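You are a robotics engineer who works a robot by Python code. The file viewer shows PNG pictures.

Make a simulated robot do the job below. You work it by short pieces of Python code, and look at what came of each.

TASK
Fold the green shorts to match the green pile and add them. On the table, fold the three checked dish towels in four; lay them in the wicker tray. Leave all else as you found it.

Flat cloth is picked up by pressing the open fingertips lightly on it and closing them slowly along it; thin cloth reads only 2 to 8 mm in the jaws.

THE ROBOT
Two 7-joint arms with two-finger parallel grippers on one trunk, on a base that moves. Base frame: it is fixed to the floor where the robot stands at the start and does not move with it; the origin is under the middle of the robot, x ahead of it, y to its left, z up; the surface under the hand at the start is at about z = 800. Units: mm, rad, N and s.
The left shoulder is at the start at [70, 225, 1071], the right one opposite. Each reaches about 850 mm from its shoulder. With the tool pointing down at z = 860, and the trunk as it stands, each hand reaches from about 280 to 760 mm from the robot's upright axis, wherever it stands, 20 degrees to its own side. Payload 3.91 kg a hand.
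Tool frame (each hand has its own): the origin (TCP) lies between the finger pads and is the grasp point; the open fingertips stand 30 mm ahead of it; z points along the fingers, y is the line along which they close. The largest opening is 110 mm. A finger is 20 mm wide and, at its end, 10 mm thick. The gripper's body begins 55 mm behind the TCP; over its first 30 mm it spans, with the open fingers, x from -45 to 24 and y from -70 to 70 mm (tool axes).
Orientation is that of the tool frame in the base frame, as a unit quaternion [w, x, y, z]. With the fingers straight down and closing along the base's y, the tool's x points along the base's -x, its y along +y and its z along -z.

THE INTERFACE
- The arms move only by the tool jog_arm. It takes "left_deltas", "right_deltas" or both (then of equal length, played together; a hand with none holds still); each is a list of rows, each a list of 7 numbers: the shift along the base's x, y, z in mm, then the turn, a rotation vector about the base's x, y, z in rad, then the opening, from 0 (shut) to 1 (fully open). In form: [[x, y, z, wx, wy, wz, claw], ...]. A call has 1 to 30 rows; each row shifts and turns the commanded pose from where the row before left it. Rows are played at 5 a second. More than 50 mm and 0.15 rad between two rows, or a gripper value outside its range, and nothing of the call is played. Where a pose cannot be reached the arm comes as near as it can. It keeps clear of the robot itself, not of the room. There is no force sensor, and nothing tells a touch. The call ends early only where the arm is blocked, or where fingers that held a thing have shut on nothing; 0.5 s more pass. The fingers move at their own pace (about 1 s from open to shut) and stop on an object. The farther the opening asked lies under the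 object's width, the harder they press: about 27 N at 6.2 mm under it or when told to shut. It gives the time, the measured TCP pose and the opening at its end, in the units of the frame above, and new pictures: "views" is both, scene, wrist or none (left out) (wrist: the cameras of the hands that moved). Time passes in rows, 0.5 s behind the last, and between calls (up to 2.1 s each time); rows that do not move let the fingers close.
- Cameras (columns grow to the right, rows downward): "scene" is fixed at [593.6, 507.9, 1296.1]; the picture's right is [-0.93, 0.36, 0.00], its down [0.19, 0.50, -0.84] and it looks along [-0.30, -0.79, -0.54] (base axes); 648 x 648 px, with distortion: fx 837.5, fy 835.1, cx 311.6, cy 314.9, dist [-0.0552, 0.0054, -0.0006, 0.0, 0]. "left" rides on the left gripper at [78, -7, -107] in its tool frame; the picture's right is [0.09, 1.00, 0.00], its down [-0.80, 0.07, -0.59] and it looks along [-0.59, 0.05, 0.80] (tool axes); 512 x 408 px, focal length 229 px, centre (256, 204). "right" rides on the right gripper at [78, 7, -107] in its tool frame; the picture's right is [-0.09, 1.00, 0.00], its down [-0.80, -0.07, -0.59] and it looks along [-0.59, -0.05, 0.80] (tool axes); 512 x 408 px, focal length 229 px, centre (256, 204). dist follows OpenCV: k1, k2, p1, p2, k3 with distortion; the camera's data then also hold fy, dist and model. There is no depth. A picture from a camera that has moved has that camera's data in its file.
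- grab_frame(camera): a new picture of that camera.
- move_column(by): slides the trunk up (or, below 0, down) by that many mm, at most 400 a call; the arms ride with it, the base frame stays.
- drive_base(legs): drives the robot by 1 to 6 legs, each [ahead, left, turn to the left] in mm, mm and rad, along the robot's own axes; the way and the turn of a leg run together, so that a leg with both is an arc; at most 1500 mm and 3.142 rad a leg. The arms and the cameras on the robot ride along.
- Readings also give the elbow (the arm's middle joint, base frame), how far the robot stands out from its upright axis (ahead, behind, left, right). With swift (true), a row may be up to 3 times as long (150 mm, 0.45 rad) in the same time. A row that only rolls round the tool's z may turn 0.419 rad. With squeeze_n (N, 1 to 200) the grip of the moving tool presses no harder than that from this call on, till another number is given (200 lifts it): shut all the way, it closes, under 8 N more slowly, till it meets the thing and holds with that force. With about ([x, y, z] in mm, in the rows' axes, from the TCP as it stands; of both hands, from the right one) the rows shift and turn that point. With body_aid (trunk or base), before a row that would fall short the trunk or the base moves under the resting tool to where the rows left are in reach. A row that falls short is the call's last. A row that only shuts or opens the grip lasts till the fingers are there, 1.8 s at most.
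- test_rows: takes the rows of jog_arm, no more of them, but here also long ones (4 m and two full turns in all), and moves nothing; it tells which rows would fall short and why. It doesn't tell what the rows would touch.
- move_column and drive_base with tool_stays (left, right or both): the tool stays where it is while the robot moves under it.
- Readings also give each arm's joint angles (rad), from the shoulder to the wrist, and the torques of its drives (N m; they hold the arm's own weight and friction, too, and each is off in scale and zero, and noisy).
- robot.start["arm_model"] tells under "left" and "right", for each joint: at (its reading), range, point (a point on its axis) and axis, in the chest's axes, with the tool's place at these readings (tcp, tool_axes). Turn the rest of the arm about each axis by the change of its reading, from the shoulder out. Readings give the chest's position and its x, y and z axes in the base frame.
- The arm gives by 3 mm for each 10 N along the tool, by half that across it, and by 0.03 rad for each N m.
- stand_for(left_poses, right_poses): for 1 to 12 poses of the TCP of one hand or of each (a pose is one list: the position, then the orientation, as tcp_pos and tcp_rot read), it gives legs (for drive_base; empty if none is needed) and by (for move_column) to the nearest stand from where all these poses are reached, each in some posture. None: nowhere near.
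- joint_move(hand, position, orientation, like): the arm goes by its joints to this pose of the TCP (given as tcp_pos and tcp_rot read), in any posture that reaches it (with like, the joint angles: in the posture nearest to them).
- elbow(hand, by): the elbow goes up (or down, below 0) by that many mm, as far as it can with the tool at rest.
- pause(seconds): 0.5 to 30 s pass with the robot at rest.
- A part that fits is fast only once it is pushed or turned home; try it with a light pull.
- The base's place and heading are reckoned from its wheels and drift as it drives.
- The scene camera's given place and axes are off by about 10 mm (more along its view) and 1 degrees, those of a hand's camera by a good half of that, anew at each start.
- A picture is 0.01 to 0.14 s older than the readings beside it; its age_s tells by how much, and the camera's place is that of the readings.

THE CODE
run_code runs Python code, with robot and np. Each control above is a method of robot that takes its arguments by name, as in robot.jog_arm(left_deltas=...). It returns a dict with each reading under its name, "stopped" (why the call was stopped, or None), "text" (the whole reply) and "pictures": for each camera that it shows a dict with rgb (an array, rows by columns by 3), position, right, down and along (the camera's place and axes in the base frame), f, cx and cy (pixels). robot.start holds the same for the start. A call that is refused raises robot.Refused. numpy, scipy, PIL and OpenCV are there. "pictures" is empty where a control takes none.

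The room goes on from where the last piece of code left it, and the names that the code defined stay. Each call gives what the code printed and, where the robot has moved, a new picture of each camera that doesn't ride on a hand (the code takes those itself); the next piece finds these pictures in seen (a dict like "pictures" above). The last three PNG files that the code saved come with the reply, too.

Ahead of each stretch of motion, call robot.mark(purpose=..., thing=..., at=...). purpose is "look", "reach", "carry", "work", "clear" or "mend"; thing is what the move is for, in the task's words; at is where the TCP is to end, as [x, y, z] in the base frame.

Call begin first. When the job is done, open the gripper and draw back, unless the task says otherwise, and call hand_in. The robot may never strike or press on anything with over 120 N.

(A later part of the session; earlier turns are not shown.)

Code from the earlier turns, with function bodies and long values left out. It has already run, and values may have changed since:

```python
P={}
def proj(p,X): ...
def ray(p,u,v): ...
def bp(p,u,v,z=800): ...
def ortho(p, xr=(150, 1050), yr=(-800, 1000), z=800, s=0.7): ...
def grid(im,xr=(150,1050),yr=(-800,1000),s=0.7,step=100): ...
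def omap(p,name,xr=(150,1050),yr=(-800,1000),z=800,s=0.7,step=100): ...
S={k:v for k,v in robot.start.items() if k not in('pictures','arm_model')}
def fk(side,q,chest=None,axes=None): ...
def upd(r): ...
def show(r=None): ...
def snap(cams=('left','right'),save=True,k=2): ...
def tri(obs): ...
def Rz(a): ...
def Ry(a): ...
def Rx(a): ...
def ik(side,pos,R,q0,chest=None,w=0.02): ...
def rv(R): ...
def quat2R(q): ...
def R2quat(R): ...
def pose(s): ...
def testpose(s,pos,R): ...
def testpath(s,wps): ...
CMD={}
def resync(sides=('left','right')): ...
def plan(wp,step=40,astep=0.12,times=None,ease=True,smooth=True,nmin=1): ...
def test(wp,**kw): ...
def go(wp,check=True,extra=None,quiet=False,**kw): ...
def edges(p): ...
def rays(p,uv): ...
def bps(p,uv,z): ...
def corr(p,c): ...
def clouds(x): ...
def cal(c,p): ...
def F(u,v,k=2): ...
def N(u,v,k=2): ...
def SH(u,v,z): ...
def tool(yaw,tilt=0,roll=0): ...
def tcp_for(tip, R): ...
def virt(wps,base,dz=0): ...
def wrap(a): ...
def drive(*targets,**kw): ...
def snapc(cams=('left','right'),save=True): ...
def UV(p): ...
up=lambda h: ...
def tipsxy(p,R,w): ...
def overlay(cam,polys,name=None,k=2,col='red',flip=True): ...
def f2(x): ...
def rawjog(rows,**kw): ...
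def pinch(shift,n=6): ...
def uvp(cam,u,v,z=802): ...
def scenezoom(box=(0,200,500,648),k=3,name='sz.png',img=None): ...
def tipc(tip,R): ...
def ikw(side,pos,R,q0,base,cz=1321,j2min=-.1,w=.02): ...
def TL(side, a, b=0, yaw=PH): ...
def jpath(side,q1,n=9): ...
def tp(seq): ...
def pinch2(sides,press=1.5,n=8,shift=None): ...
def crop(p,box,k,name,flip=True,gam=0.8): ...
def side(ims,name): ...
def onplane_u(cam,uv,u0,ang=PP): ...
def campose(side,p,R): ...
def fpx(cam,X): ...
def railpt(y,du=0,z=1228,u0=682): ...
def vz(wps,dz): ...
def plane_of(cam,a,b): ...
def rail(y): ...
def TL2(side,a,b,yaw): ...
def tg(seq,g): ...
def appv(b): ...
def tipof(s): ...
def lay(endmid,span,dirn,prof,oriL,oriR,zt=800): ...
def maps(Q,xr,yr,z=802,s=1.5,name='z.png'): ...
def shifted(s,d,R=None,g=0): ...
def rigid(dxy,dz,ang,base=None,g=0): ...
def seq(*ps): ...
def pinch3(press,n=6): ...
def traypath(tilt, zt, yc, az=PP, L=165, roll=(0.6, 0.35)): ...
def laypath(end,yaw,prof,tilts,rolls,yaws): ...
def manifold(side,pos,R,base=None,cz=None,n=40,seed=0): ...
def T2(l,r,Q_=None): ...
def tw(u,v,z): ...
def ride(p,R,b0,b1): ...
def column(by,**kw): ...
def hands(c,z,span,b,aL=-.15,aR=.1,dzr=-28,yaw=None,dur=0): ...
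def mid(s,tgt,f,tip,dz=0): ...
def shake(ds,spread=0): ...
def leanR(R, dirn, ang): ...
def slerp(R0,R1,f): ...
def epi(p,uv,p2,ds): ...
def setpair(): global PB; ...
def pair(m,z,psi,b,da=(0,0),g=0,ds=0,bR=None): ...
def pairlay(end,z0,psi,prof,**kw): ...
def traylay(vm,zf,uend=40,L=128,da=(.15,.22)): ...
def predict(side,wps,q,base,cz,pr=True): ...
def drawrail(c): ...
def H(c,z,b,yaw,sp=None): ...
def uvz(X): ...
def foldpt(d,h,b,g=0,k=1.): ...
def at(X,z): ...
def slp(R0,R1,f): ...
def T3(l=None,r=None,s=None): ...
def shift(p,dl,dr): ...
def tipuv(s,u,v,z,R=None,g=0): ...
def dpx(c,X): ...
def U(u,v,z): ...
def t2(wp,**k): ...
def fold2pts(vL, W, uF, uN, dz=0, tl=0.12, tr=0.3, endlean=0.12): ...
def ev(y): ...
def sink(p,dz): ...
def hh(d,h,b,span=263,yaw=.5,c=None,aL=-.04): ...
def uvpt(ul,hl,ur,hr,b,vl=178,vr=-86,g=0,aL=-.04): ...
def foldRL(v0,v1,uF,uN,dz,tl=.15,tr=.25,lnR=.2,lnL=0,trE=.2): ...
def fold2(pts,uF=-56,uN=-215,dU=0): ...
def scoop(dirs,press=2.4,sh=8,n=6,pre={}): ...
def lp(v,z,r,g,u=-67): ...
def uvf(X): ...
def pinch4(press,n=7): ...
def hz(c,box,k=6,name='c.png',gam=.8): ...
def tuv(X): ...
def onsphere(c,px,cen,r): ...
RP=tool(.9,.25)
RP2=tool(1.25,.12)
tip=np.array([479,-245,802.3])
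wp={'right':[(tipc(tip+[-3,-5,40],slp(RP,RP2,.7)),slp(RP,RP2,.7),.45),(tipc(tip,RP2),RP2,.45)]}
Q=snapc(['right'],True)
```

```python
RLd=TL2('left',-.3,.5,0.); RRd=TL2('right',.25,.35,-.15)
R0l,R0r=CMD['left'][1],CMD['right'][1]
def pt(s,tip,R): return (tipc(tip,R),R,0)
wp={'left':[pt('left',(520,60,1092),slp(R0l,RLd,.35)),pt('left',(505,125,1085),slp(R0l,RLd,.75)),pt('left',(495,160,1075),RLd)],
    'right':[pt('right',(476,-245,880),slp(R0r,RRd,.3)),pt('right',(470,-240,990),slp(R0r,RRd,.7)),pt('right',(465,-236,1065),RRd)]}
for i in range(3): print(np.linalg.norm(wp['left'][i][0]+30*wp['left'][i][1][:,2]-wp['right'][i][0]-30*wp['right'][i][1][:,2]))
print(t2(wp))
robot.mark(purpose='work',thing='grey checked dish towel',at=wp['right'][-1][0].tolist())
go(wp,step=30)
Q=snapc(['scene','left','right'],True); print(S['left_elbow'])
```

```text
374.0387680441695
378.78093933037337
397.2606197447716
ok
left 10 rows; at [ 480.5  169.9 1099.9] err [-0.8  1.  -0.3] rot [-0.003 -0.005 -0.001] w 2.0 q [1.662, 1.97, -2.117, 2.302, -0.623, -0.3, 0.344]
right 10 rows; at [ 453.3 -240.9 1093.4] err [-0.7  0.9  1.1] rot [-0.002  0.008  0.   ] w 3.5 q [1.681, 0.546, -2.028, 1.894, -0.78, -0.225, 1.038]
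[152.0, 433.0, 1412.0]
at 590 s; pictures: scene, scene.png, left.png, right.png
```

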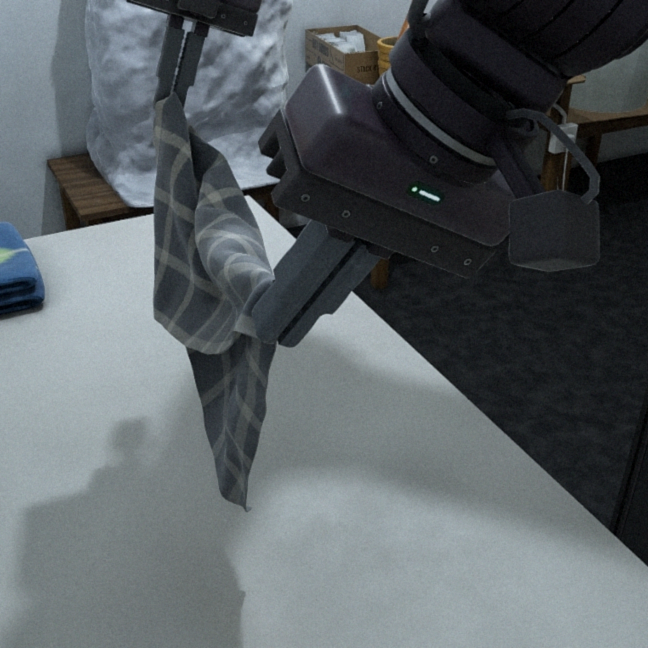

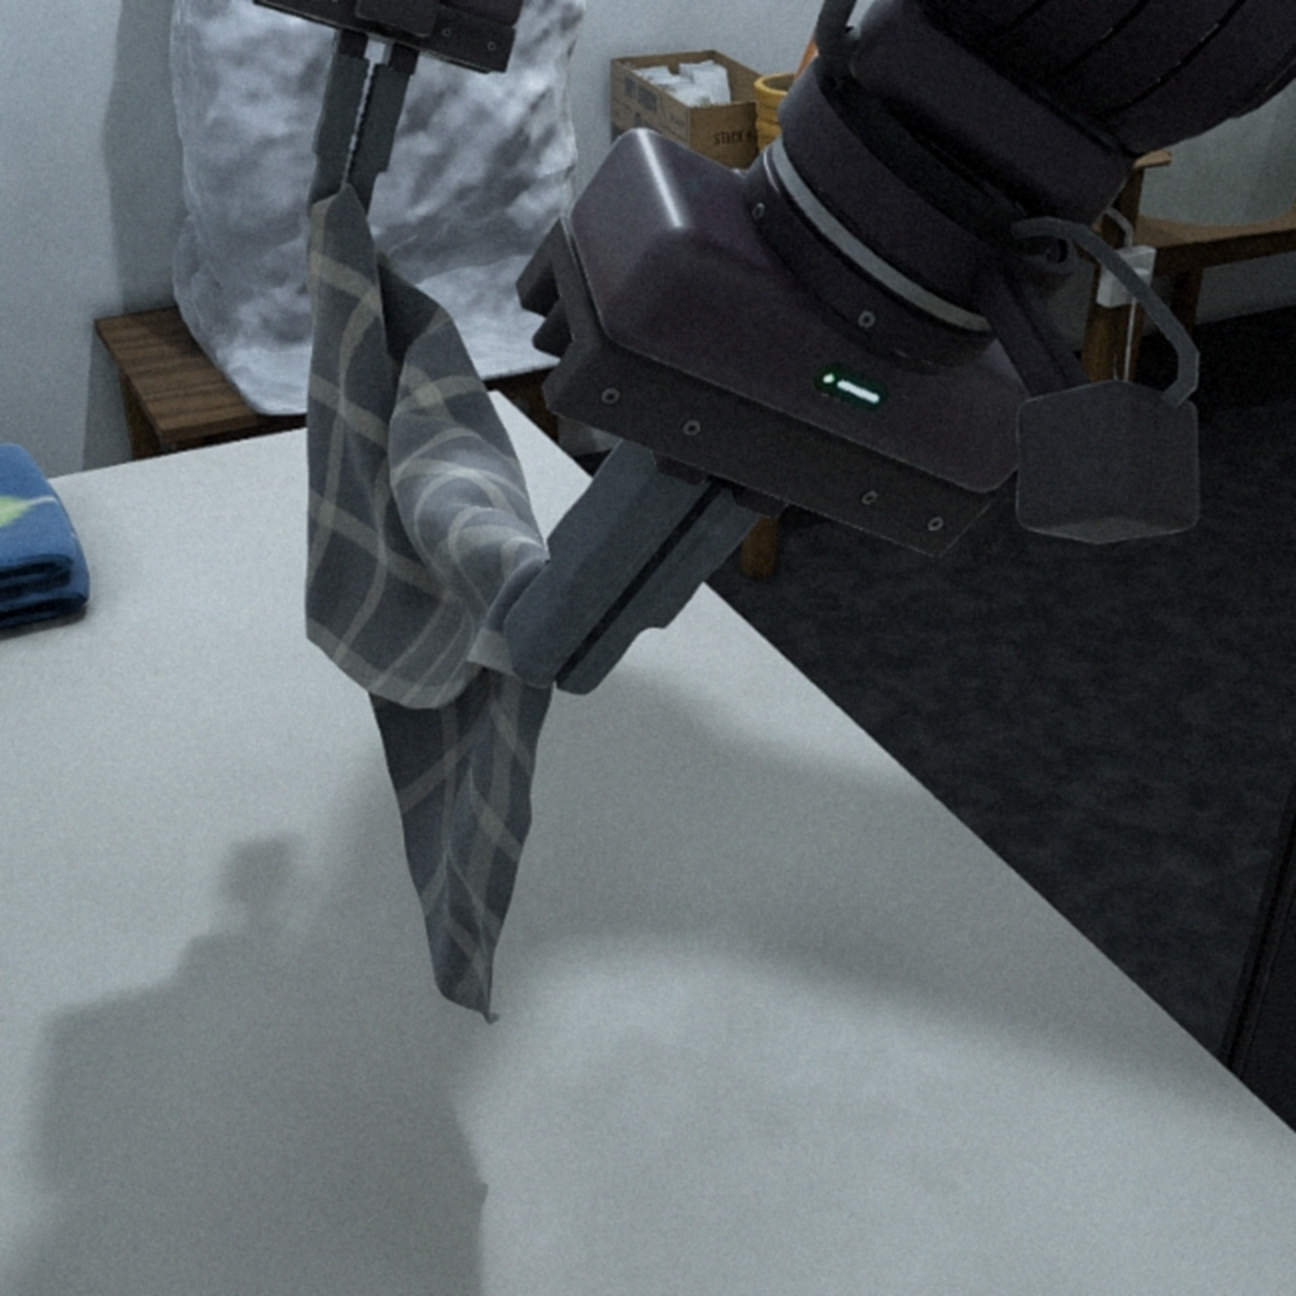

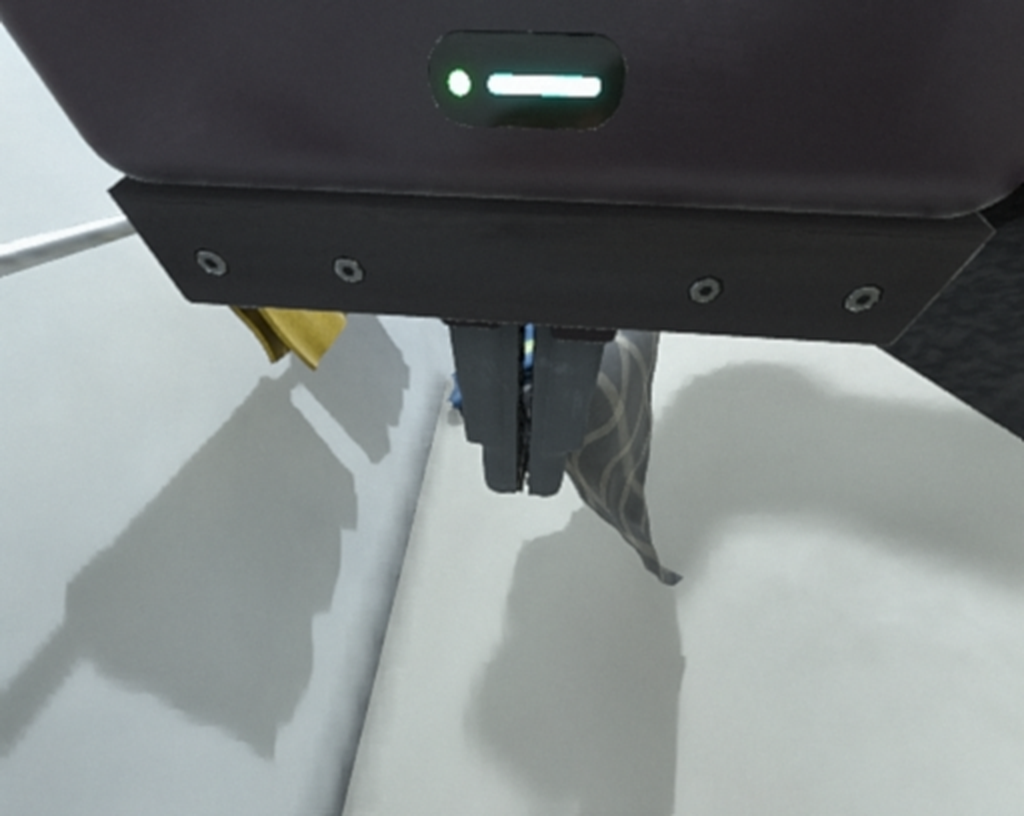

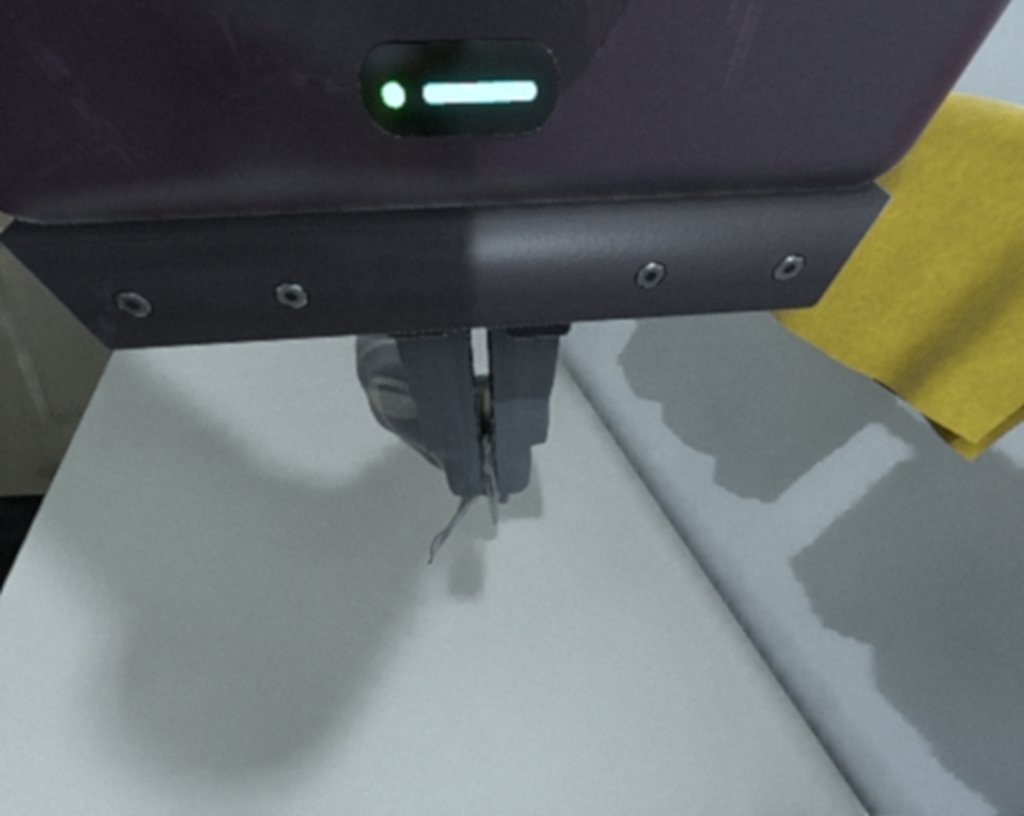

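```python
Q=snapc(['scene','left','right'],False)
scenezoom((140,300,300,530),5,'c.png',img=P['scene'])
crop(P['left'],(550,330,720,600),4,'d.png',gam=.5)
print('B',T3(l=(680,578),s=(495,1020)))
print(dpx('scene',np.array([510,-130,880.])))
BS=(18,30,.26)
for s in CMD: predict(s,[(CMD[s][0],CMD[s][1],0)],S[s+'_joint angles'],BS,1431)
```

```text
B (array([485.8,  62.7, 852.2]), 0.7)
[319. 702.]
left [ 481.  169. 1100.] [ 1.49  0.64 -1.86  1.91 -0.71 -0.36  0.76] 0.0 [ 227.  489. 1407.]
right [ 454. -242. 1092.] [ 1.53  1.86 -1.95  2.27 -0.79 -0.28  0.6 ] 0.0 [ 151. -470. 1427.]
at 590 s; pictures: c.png, d.png
```

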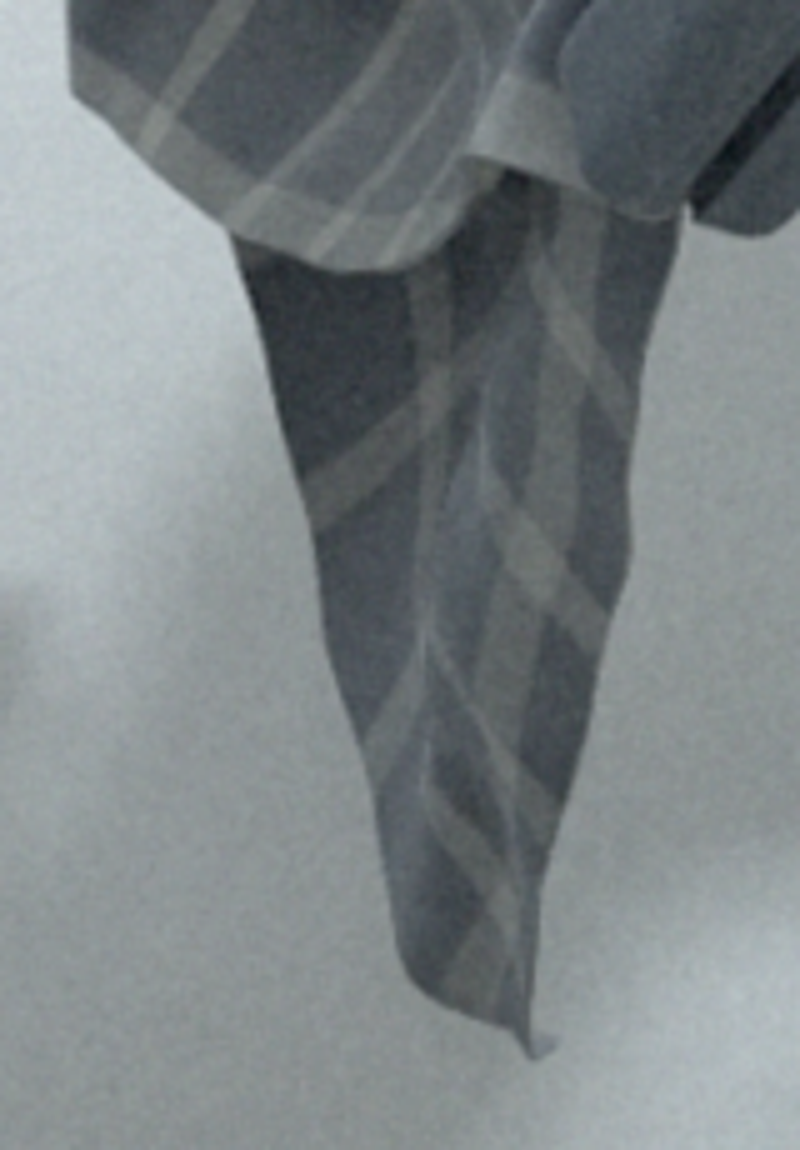

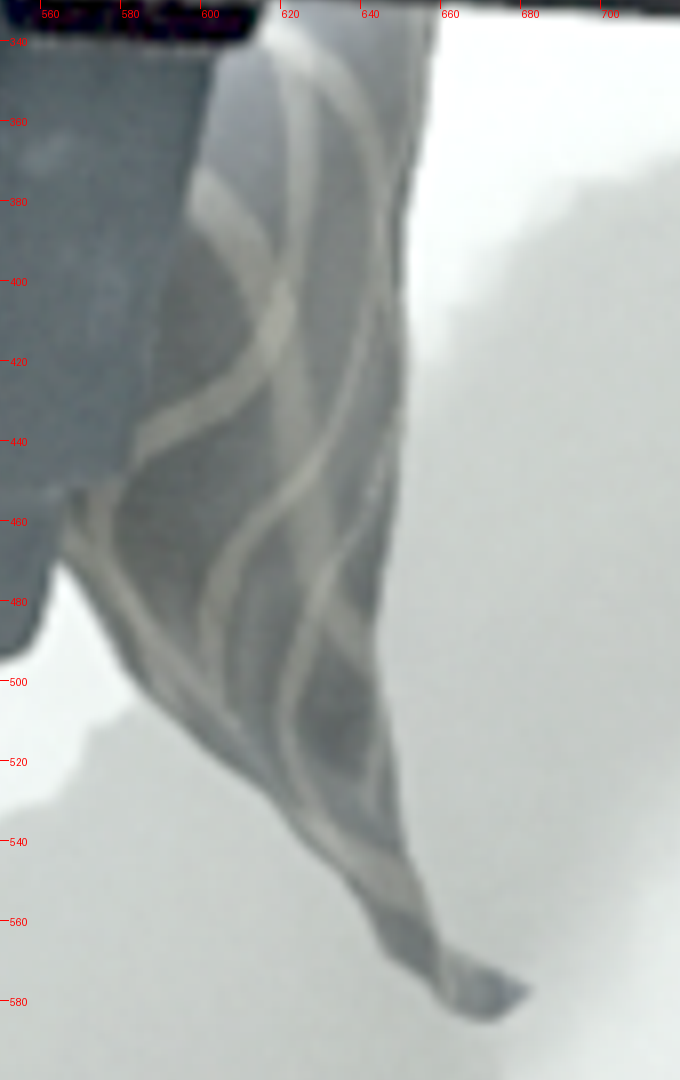

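```python
drive(BS,tool_stays='both')
print(tipof('left'),tipof('right'),S['left_elbow'])
RLe=TL2('left',-.3,.35,.05); RRe=TL2('right',.25,.4,0.)
R0l,R0r=CMD['left'][1],CMD['right'][1]
L_=[(470,178,1035),(500,190,980),(570,203,912),(662,215,838)]; R_=[(450,-218,1025),(482,-206,972),(552,-193,906),(642,-181,832)]
wp={'left':[pt('left',p,slp(R0l,RLe,(i+1)/4)) for i,p in enumerate(L_)],'right':[pt('right',p,slp(R0r,RRe,(i+1)/4)) for i,p in enumerate(R_)]}
print(t2(wp))
Q=snapc(['scene'],True)
```

```text
base [26.6   26.4    0.267] stopped None t 595.9 L [478.4, 170.2, 1100.4] R [455.8, -240.9, 1092.7] 2.0 3.5
[ 492.405  161.51  1075.334] [ 466.638 -234.856 1065.387] [231.0, 486.0, 1434.0]
10 rows: left hand would fall short: row 9, 10 (row 9: the arm is stretched; short by 6.0 mm and 0.0 rad; the last pose is in reach with the trunk moved by -150.0 mm; with body_aid the robot looks for a place from which the rows a
at 597 s; pictures: scene, scene.png
```

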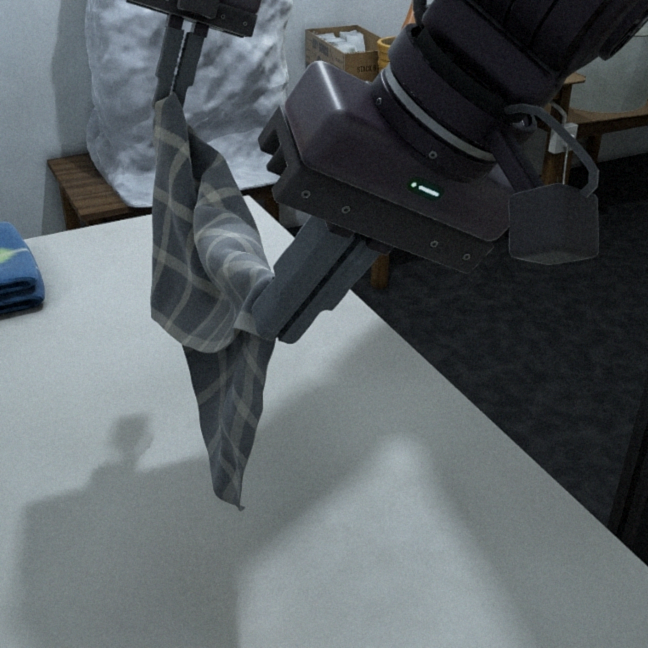

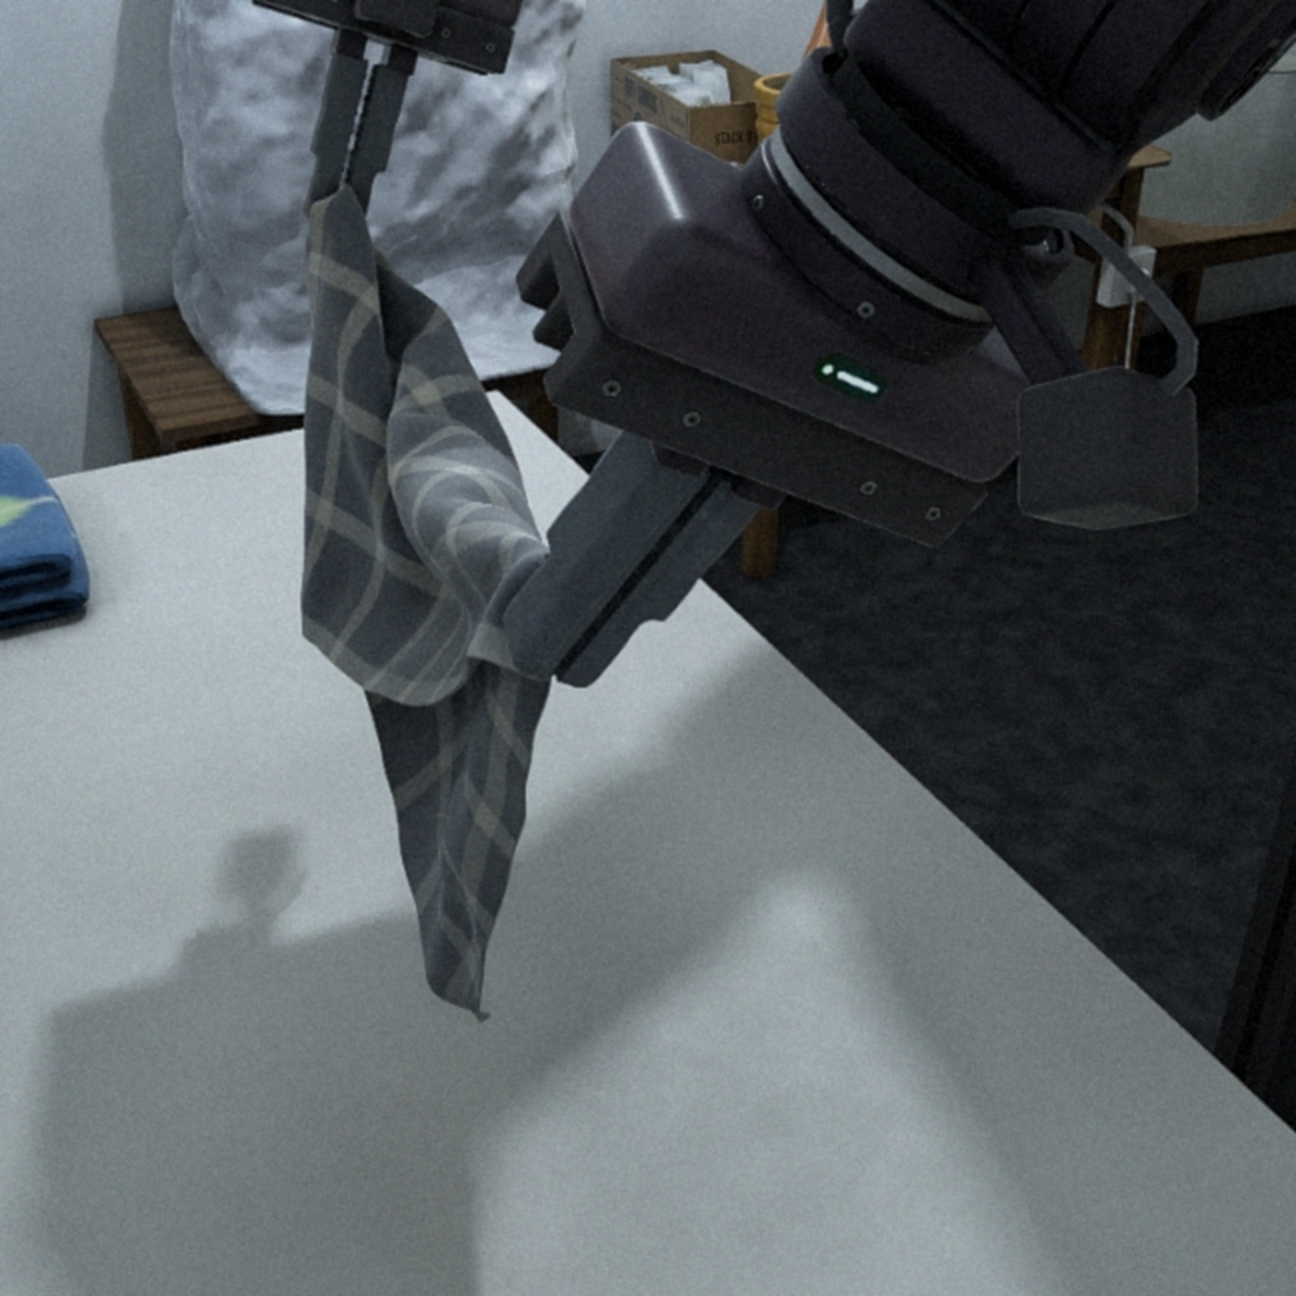

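```python
RLe=TL2('left',-.3,.6,.05); RRe=TL2('right',.25,.6,0.)
L_=[(515,172,1015),(555,188,975),(615,203,920),(680,215,862)]; R_=[(492,-224,1005),(533,-208,966),(593,-193,910),(655,-181,845)]
wp={'left':[pt('left',p,slp(R0l,RLe,(i+1)/4)) for i,p in enumerate(L_)],'right':[pt('right',p,slp(R0r,RRe,(i+1)/4)) for i,p in enumerate(R_)]}
b_=S['robot x, y, heading']
ok=t2({s:virt(wp[s],b_,-40) for s in wp}); print(ok)
if ok=='ok':
    column(-40)
    robot.mark(purpose='work',thing='grey checked dish towel',at=wp['left'][-1][0].tolist())
    go(wp,step=24)
    Q=snapc(['scene','left','right'],True)
```

```text
ok
chest [25.8, 26.6, 1393.2] stopped None [('left', array([-1. ,  0. ,  0.5])), ('right', array([-0.5,  0.5,  0.4]))]
left 13 rows; at [662.9 225.4 884.9] err [-0.5  2.4 -0.8] rot [ 0.001  0.003 -0.005] w 2.0 q [1.175, 0.12, -2.072, 0.702, -0.248, 0.096, 0.485]
right 13 rows; at [ 639.  -186.4  869.5] err [0.4 2.  0.5] rot [ 0.004 -0.    -0.002] w 3.5 q [1.133, 1.03, -2.086, 1.398, -0.012, -0.208, 0.485]
at 603 s; pictures: scene, scene.png, left.png, right.png
```

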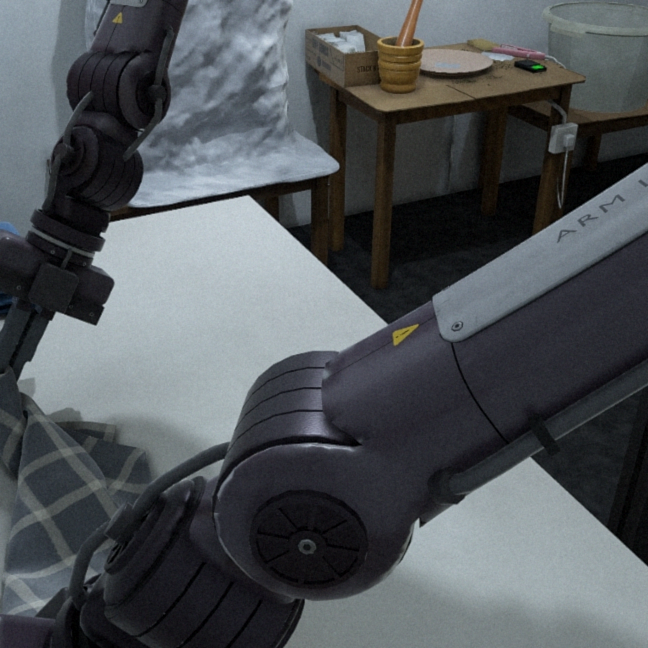

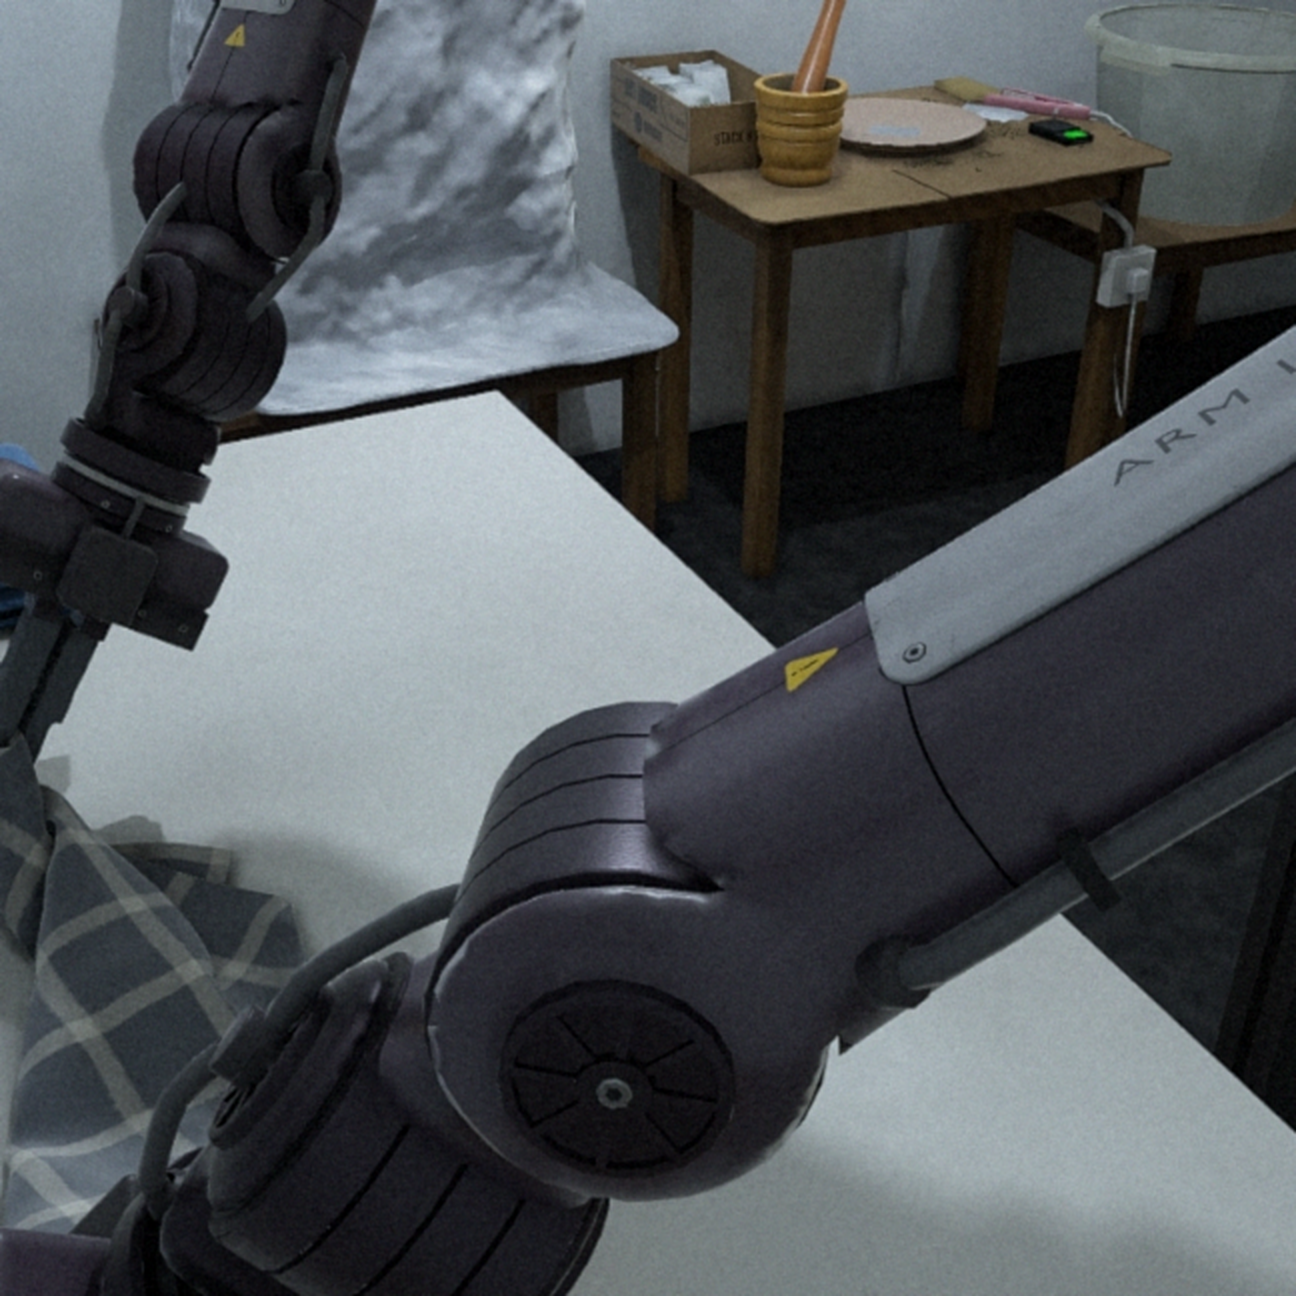

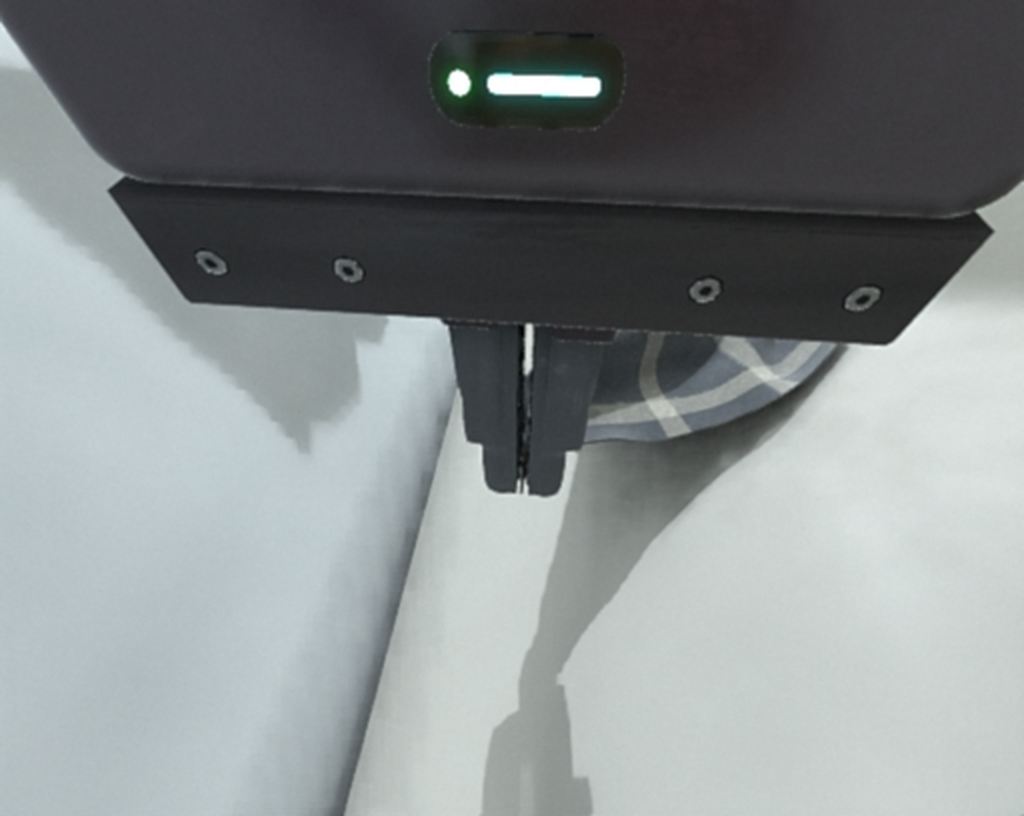

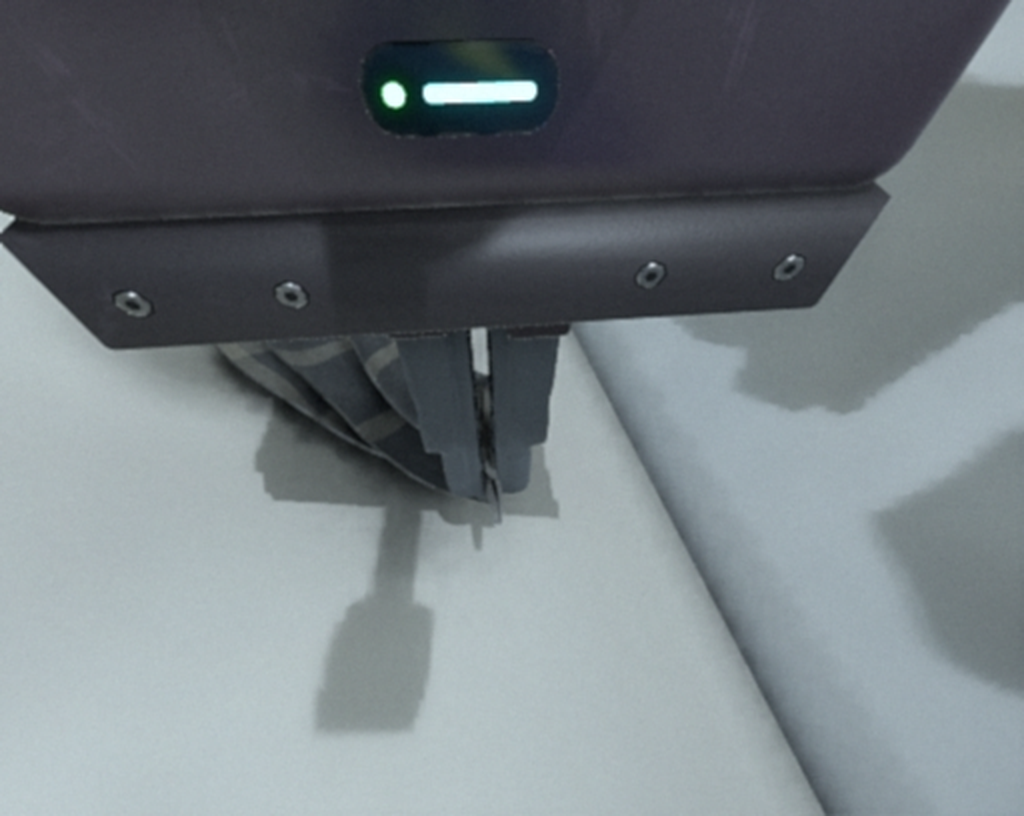

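```python
robot.mark(purpose='reach',thing='grey checked dish towel',at=[490,65,831])
rawjog({'right':[[0,0,0,0,0,0,.15],[0,0,0,0,0,0,.3],[0,0,2,0,0,0,.3]]})
RB=tool(.68,.12); R0r=CMD['right'][1]
wp={'right':[(tipc((625,-178,895),R0r),R0r,.32),(tipc((540,-70,925),slp(R0r,RB,.55)),slp(R0r,RB,.55),.32),(tipc((492,55,875),RB),RB,.32)]}
print(t2(wp))
go(wp,step=40,astep=.135)
Q=snapc(['scene','right'],True)
```

```text
right at [ 638.9 -186.   870.9] err [ 0.3  2.4 -0.1] w 33.5 stopped None
ok
right 11 rows; at [488.8  55.6 905.5] err [-0.4  2.9  0.7] rot [-0.007  0.001 -0.003] w 36.5 q [1.152, 0.506, -1.738, 1.522, -1.068, -0.414, 2.101]
at 607 s; pictures: scene, scene.png, right.png
```

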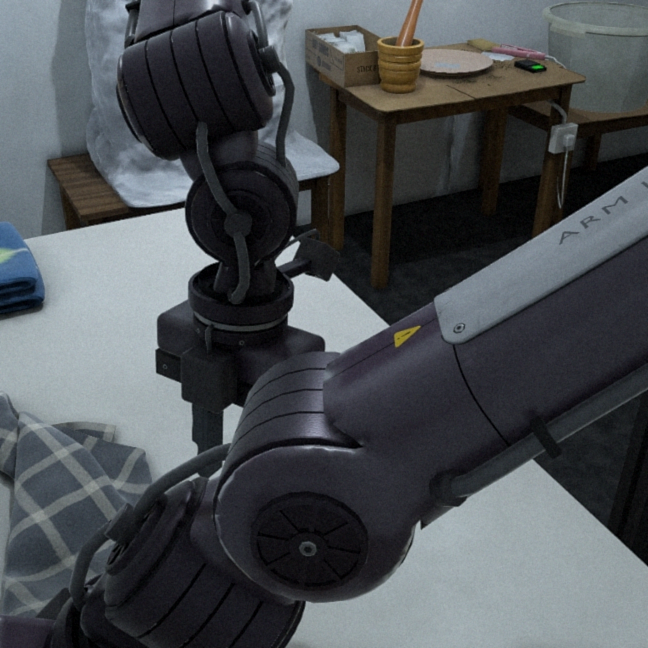

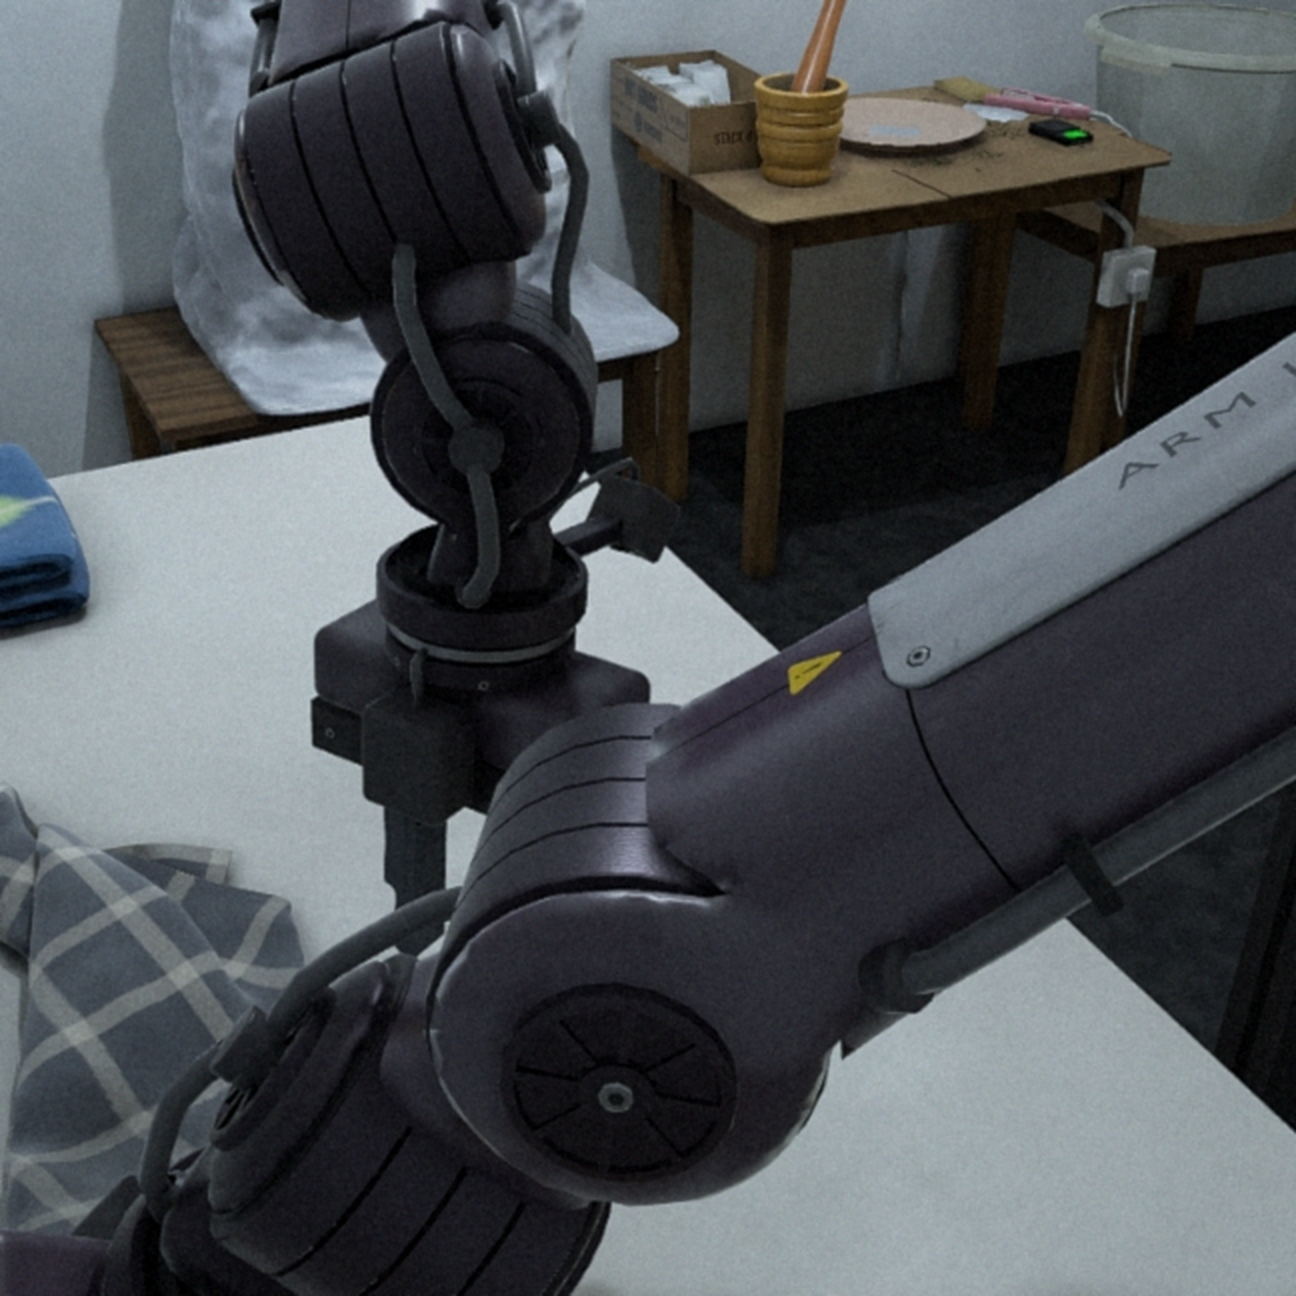

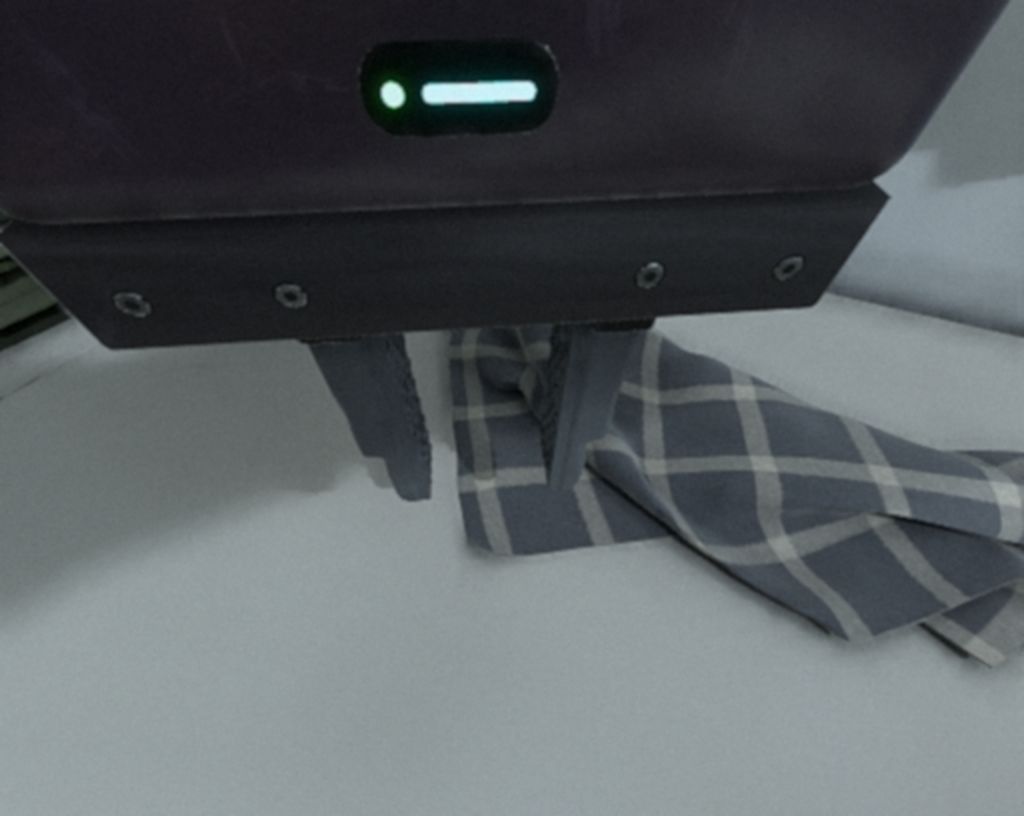

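```python
crop(P['right'],(400,400,700,600),4,'c.png')
for px in [(468,543),(495,555),(460,490),(453,410),(600,545),(670,535),(486,483),(478,410),(575,476)]:
    print(px,bp(Q['right'],*F(*px),z=802).round(1))
print(tipof('right'),tipof('left'))
```

```text
(468, 543) [493.1  73.4 802. ]
(495, 555) [495.1  59.4 802. ]
(460, 490) [514.1  94.4 802. ]
(453, 410) [556.2 132.1 802. ]
(600, 545) [526.   21.2 802. ]
(670, 535) [548.8  -4.3 802. ]
(486, 483) [524.9  85.7 802. ]
(478, 410) [564.4 119.7 802. ]
(575, 476) [554.   49.1 802. ]
[492.  55. 875.] [680. 215. 862.]
at 607 s; pictures: c.png
```

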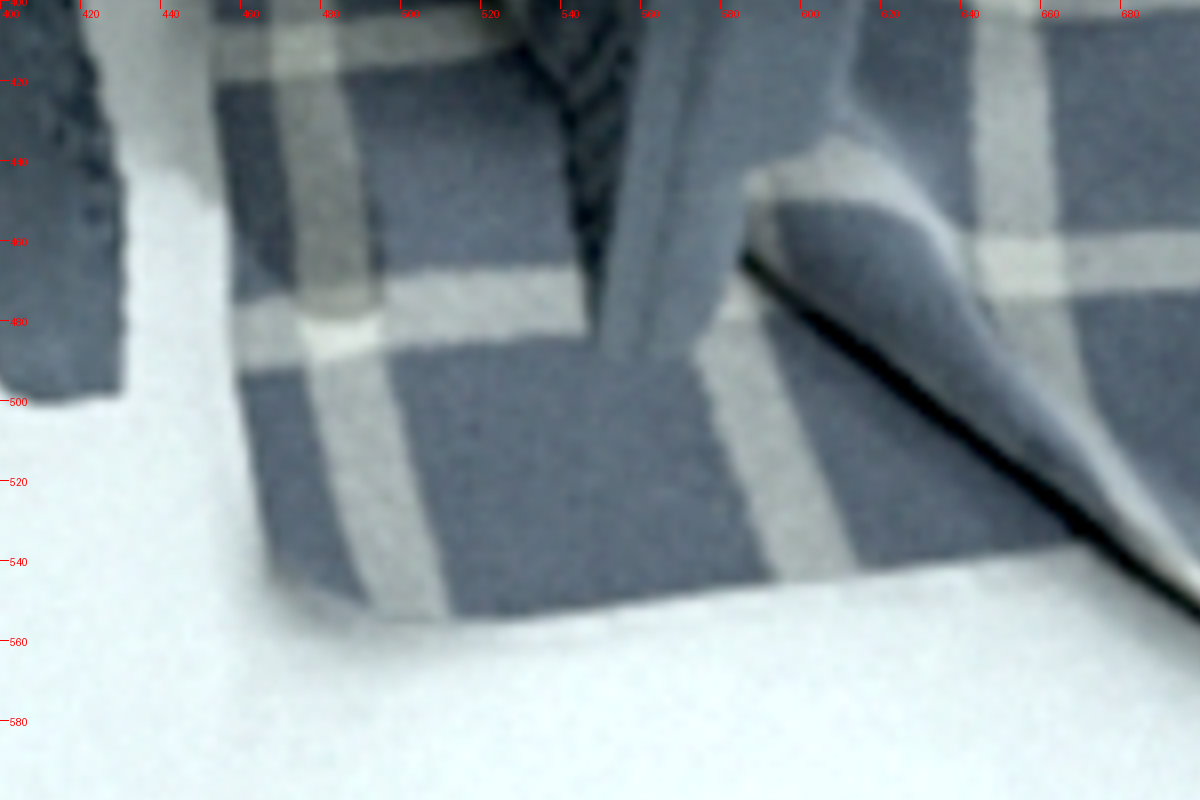

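```python
YB=.76; eB=np.array([np.cos(YB),np.sin(YB),0]); nB=np.array([np.sin(YB),-np.cos(YB),0]); RB=tool(YB,.03)
tipB=np.array([487.9,68.2,801.2])+12*eB+10.5*nB+np.array([0,-1.5,0])
wp={'right':[(tipc(tipB+up(28),RB),RB,.28),(tipc(tipB,RB),RB,.28)]}
print(t2(wp)); go(wp,step=24)
Q=snapc(['right'],True); crop(P['right'],(380,380,640,560),4,'c.png')
```

```text
ok
right 5 rows; at [502.8  70.8 832.2] err [-0.4  4.1  1. ] rot [-0.005 -0.002  0.001] w 32.2 q [1.061, 0.293, -1.789, 1.115, -0.995, -0.297, 1.869]
at 608 s; pictures: scene, right.png, c.png
```

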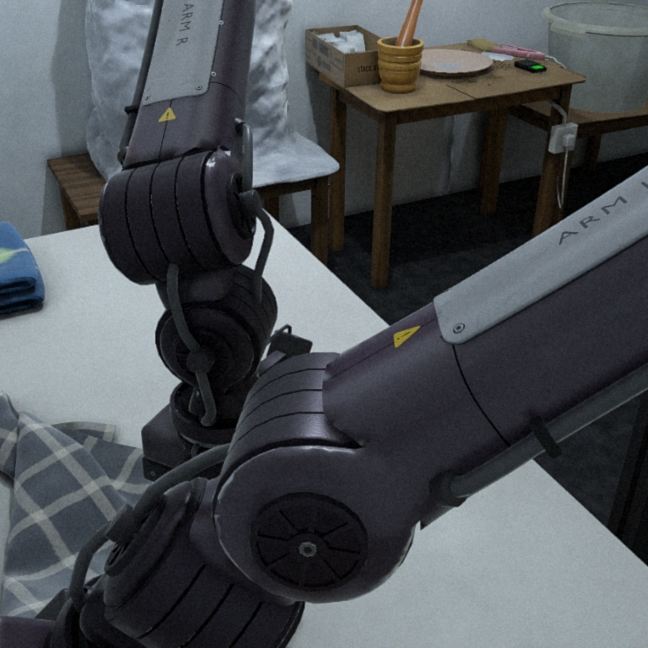

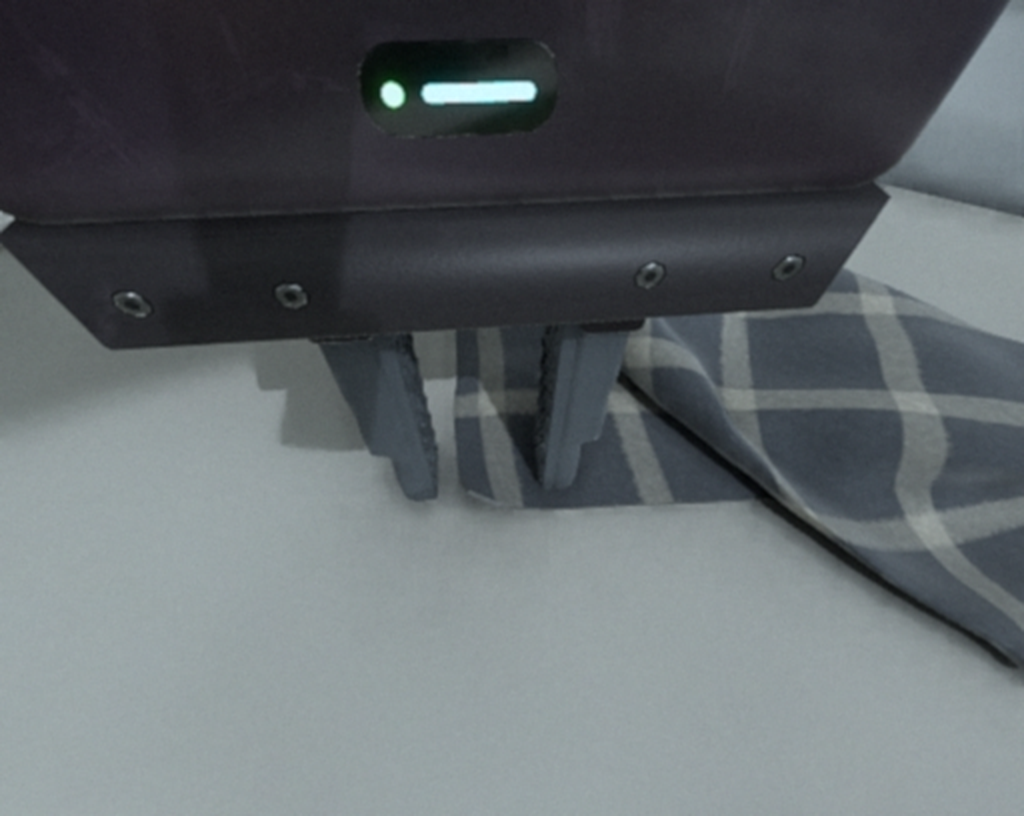

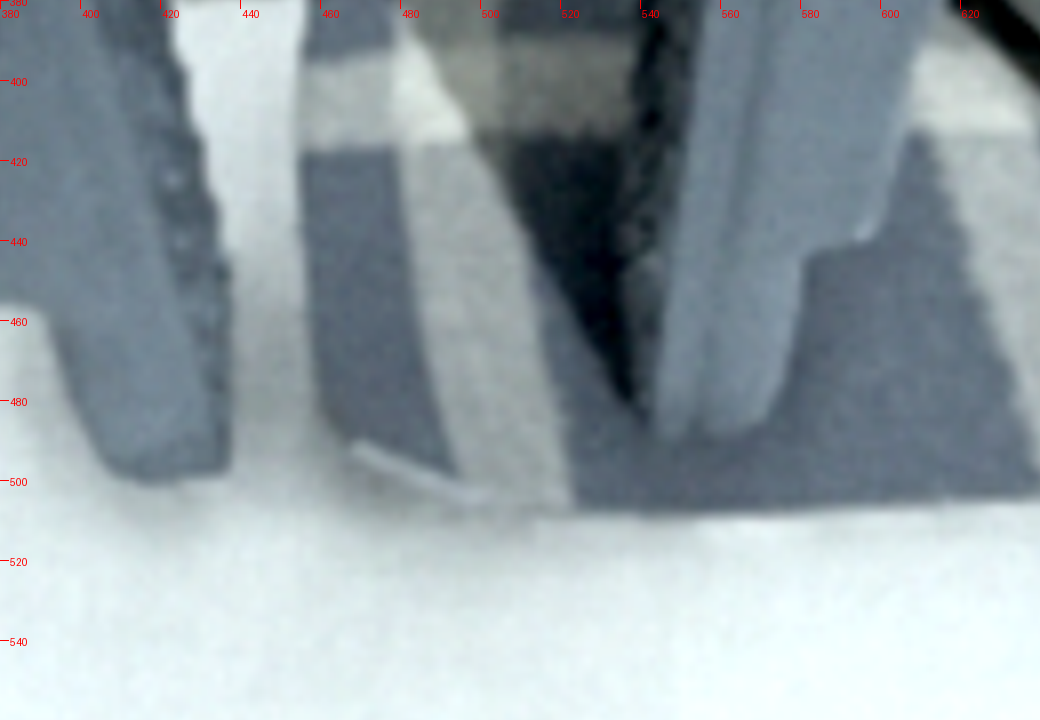

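```python
scoop({'right':nB},press=2.4,sh=7,n=6)
Q=snapc(['right'],True); crop(P['right'],(380,380,640,560),4,'c.png')
print(np.linalg.norm(tipof('left')-tipof('right')))
```

```text
right at [508.1  66.  832.1] err [0.1 4.3 3.3] w 2.5 stopped None
238.0678366058558
at 610 s; pictures: scene, right.png, c.png
```

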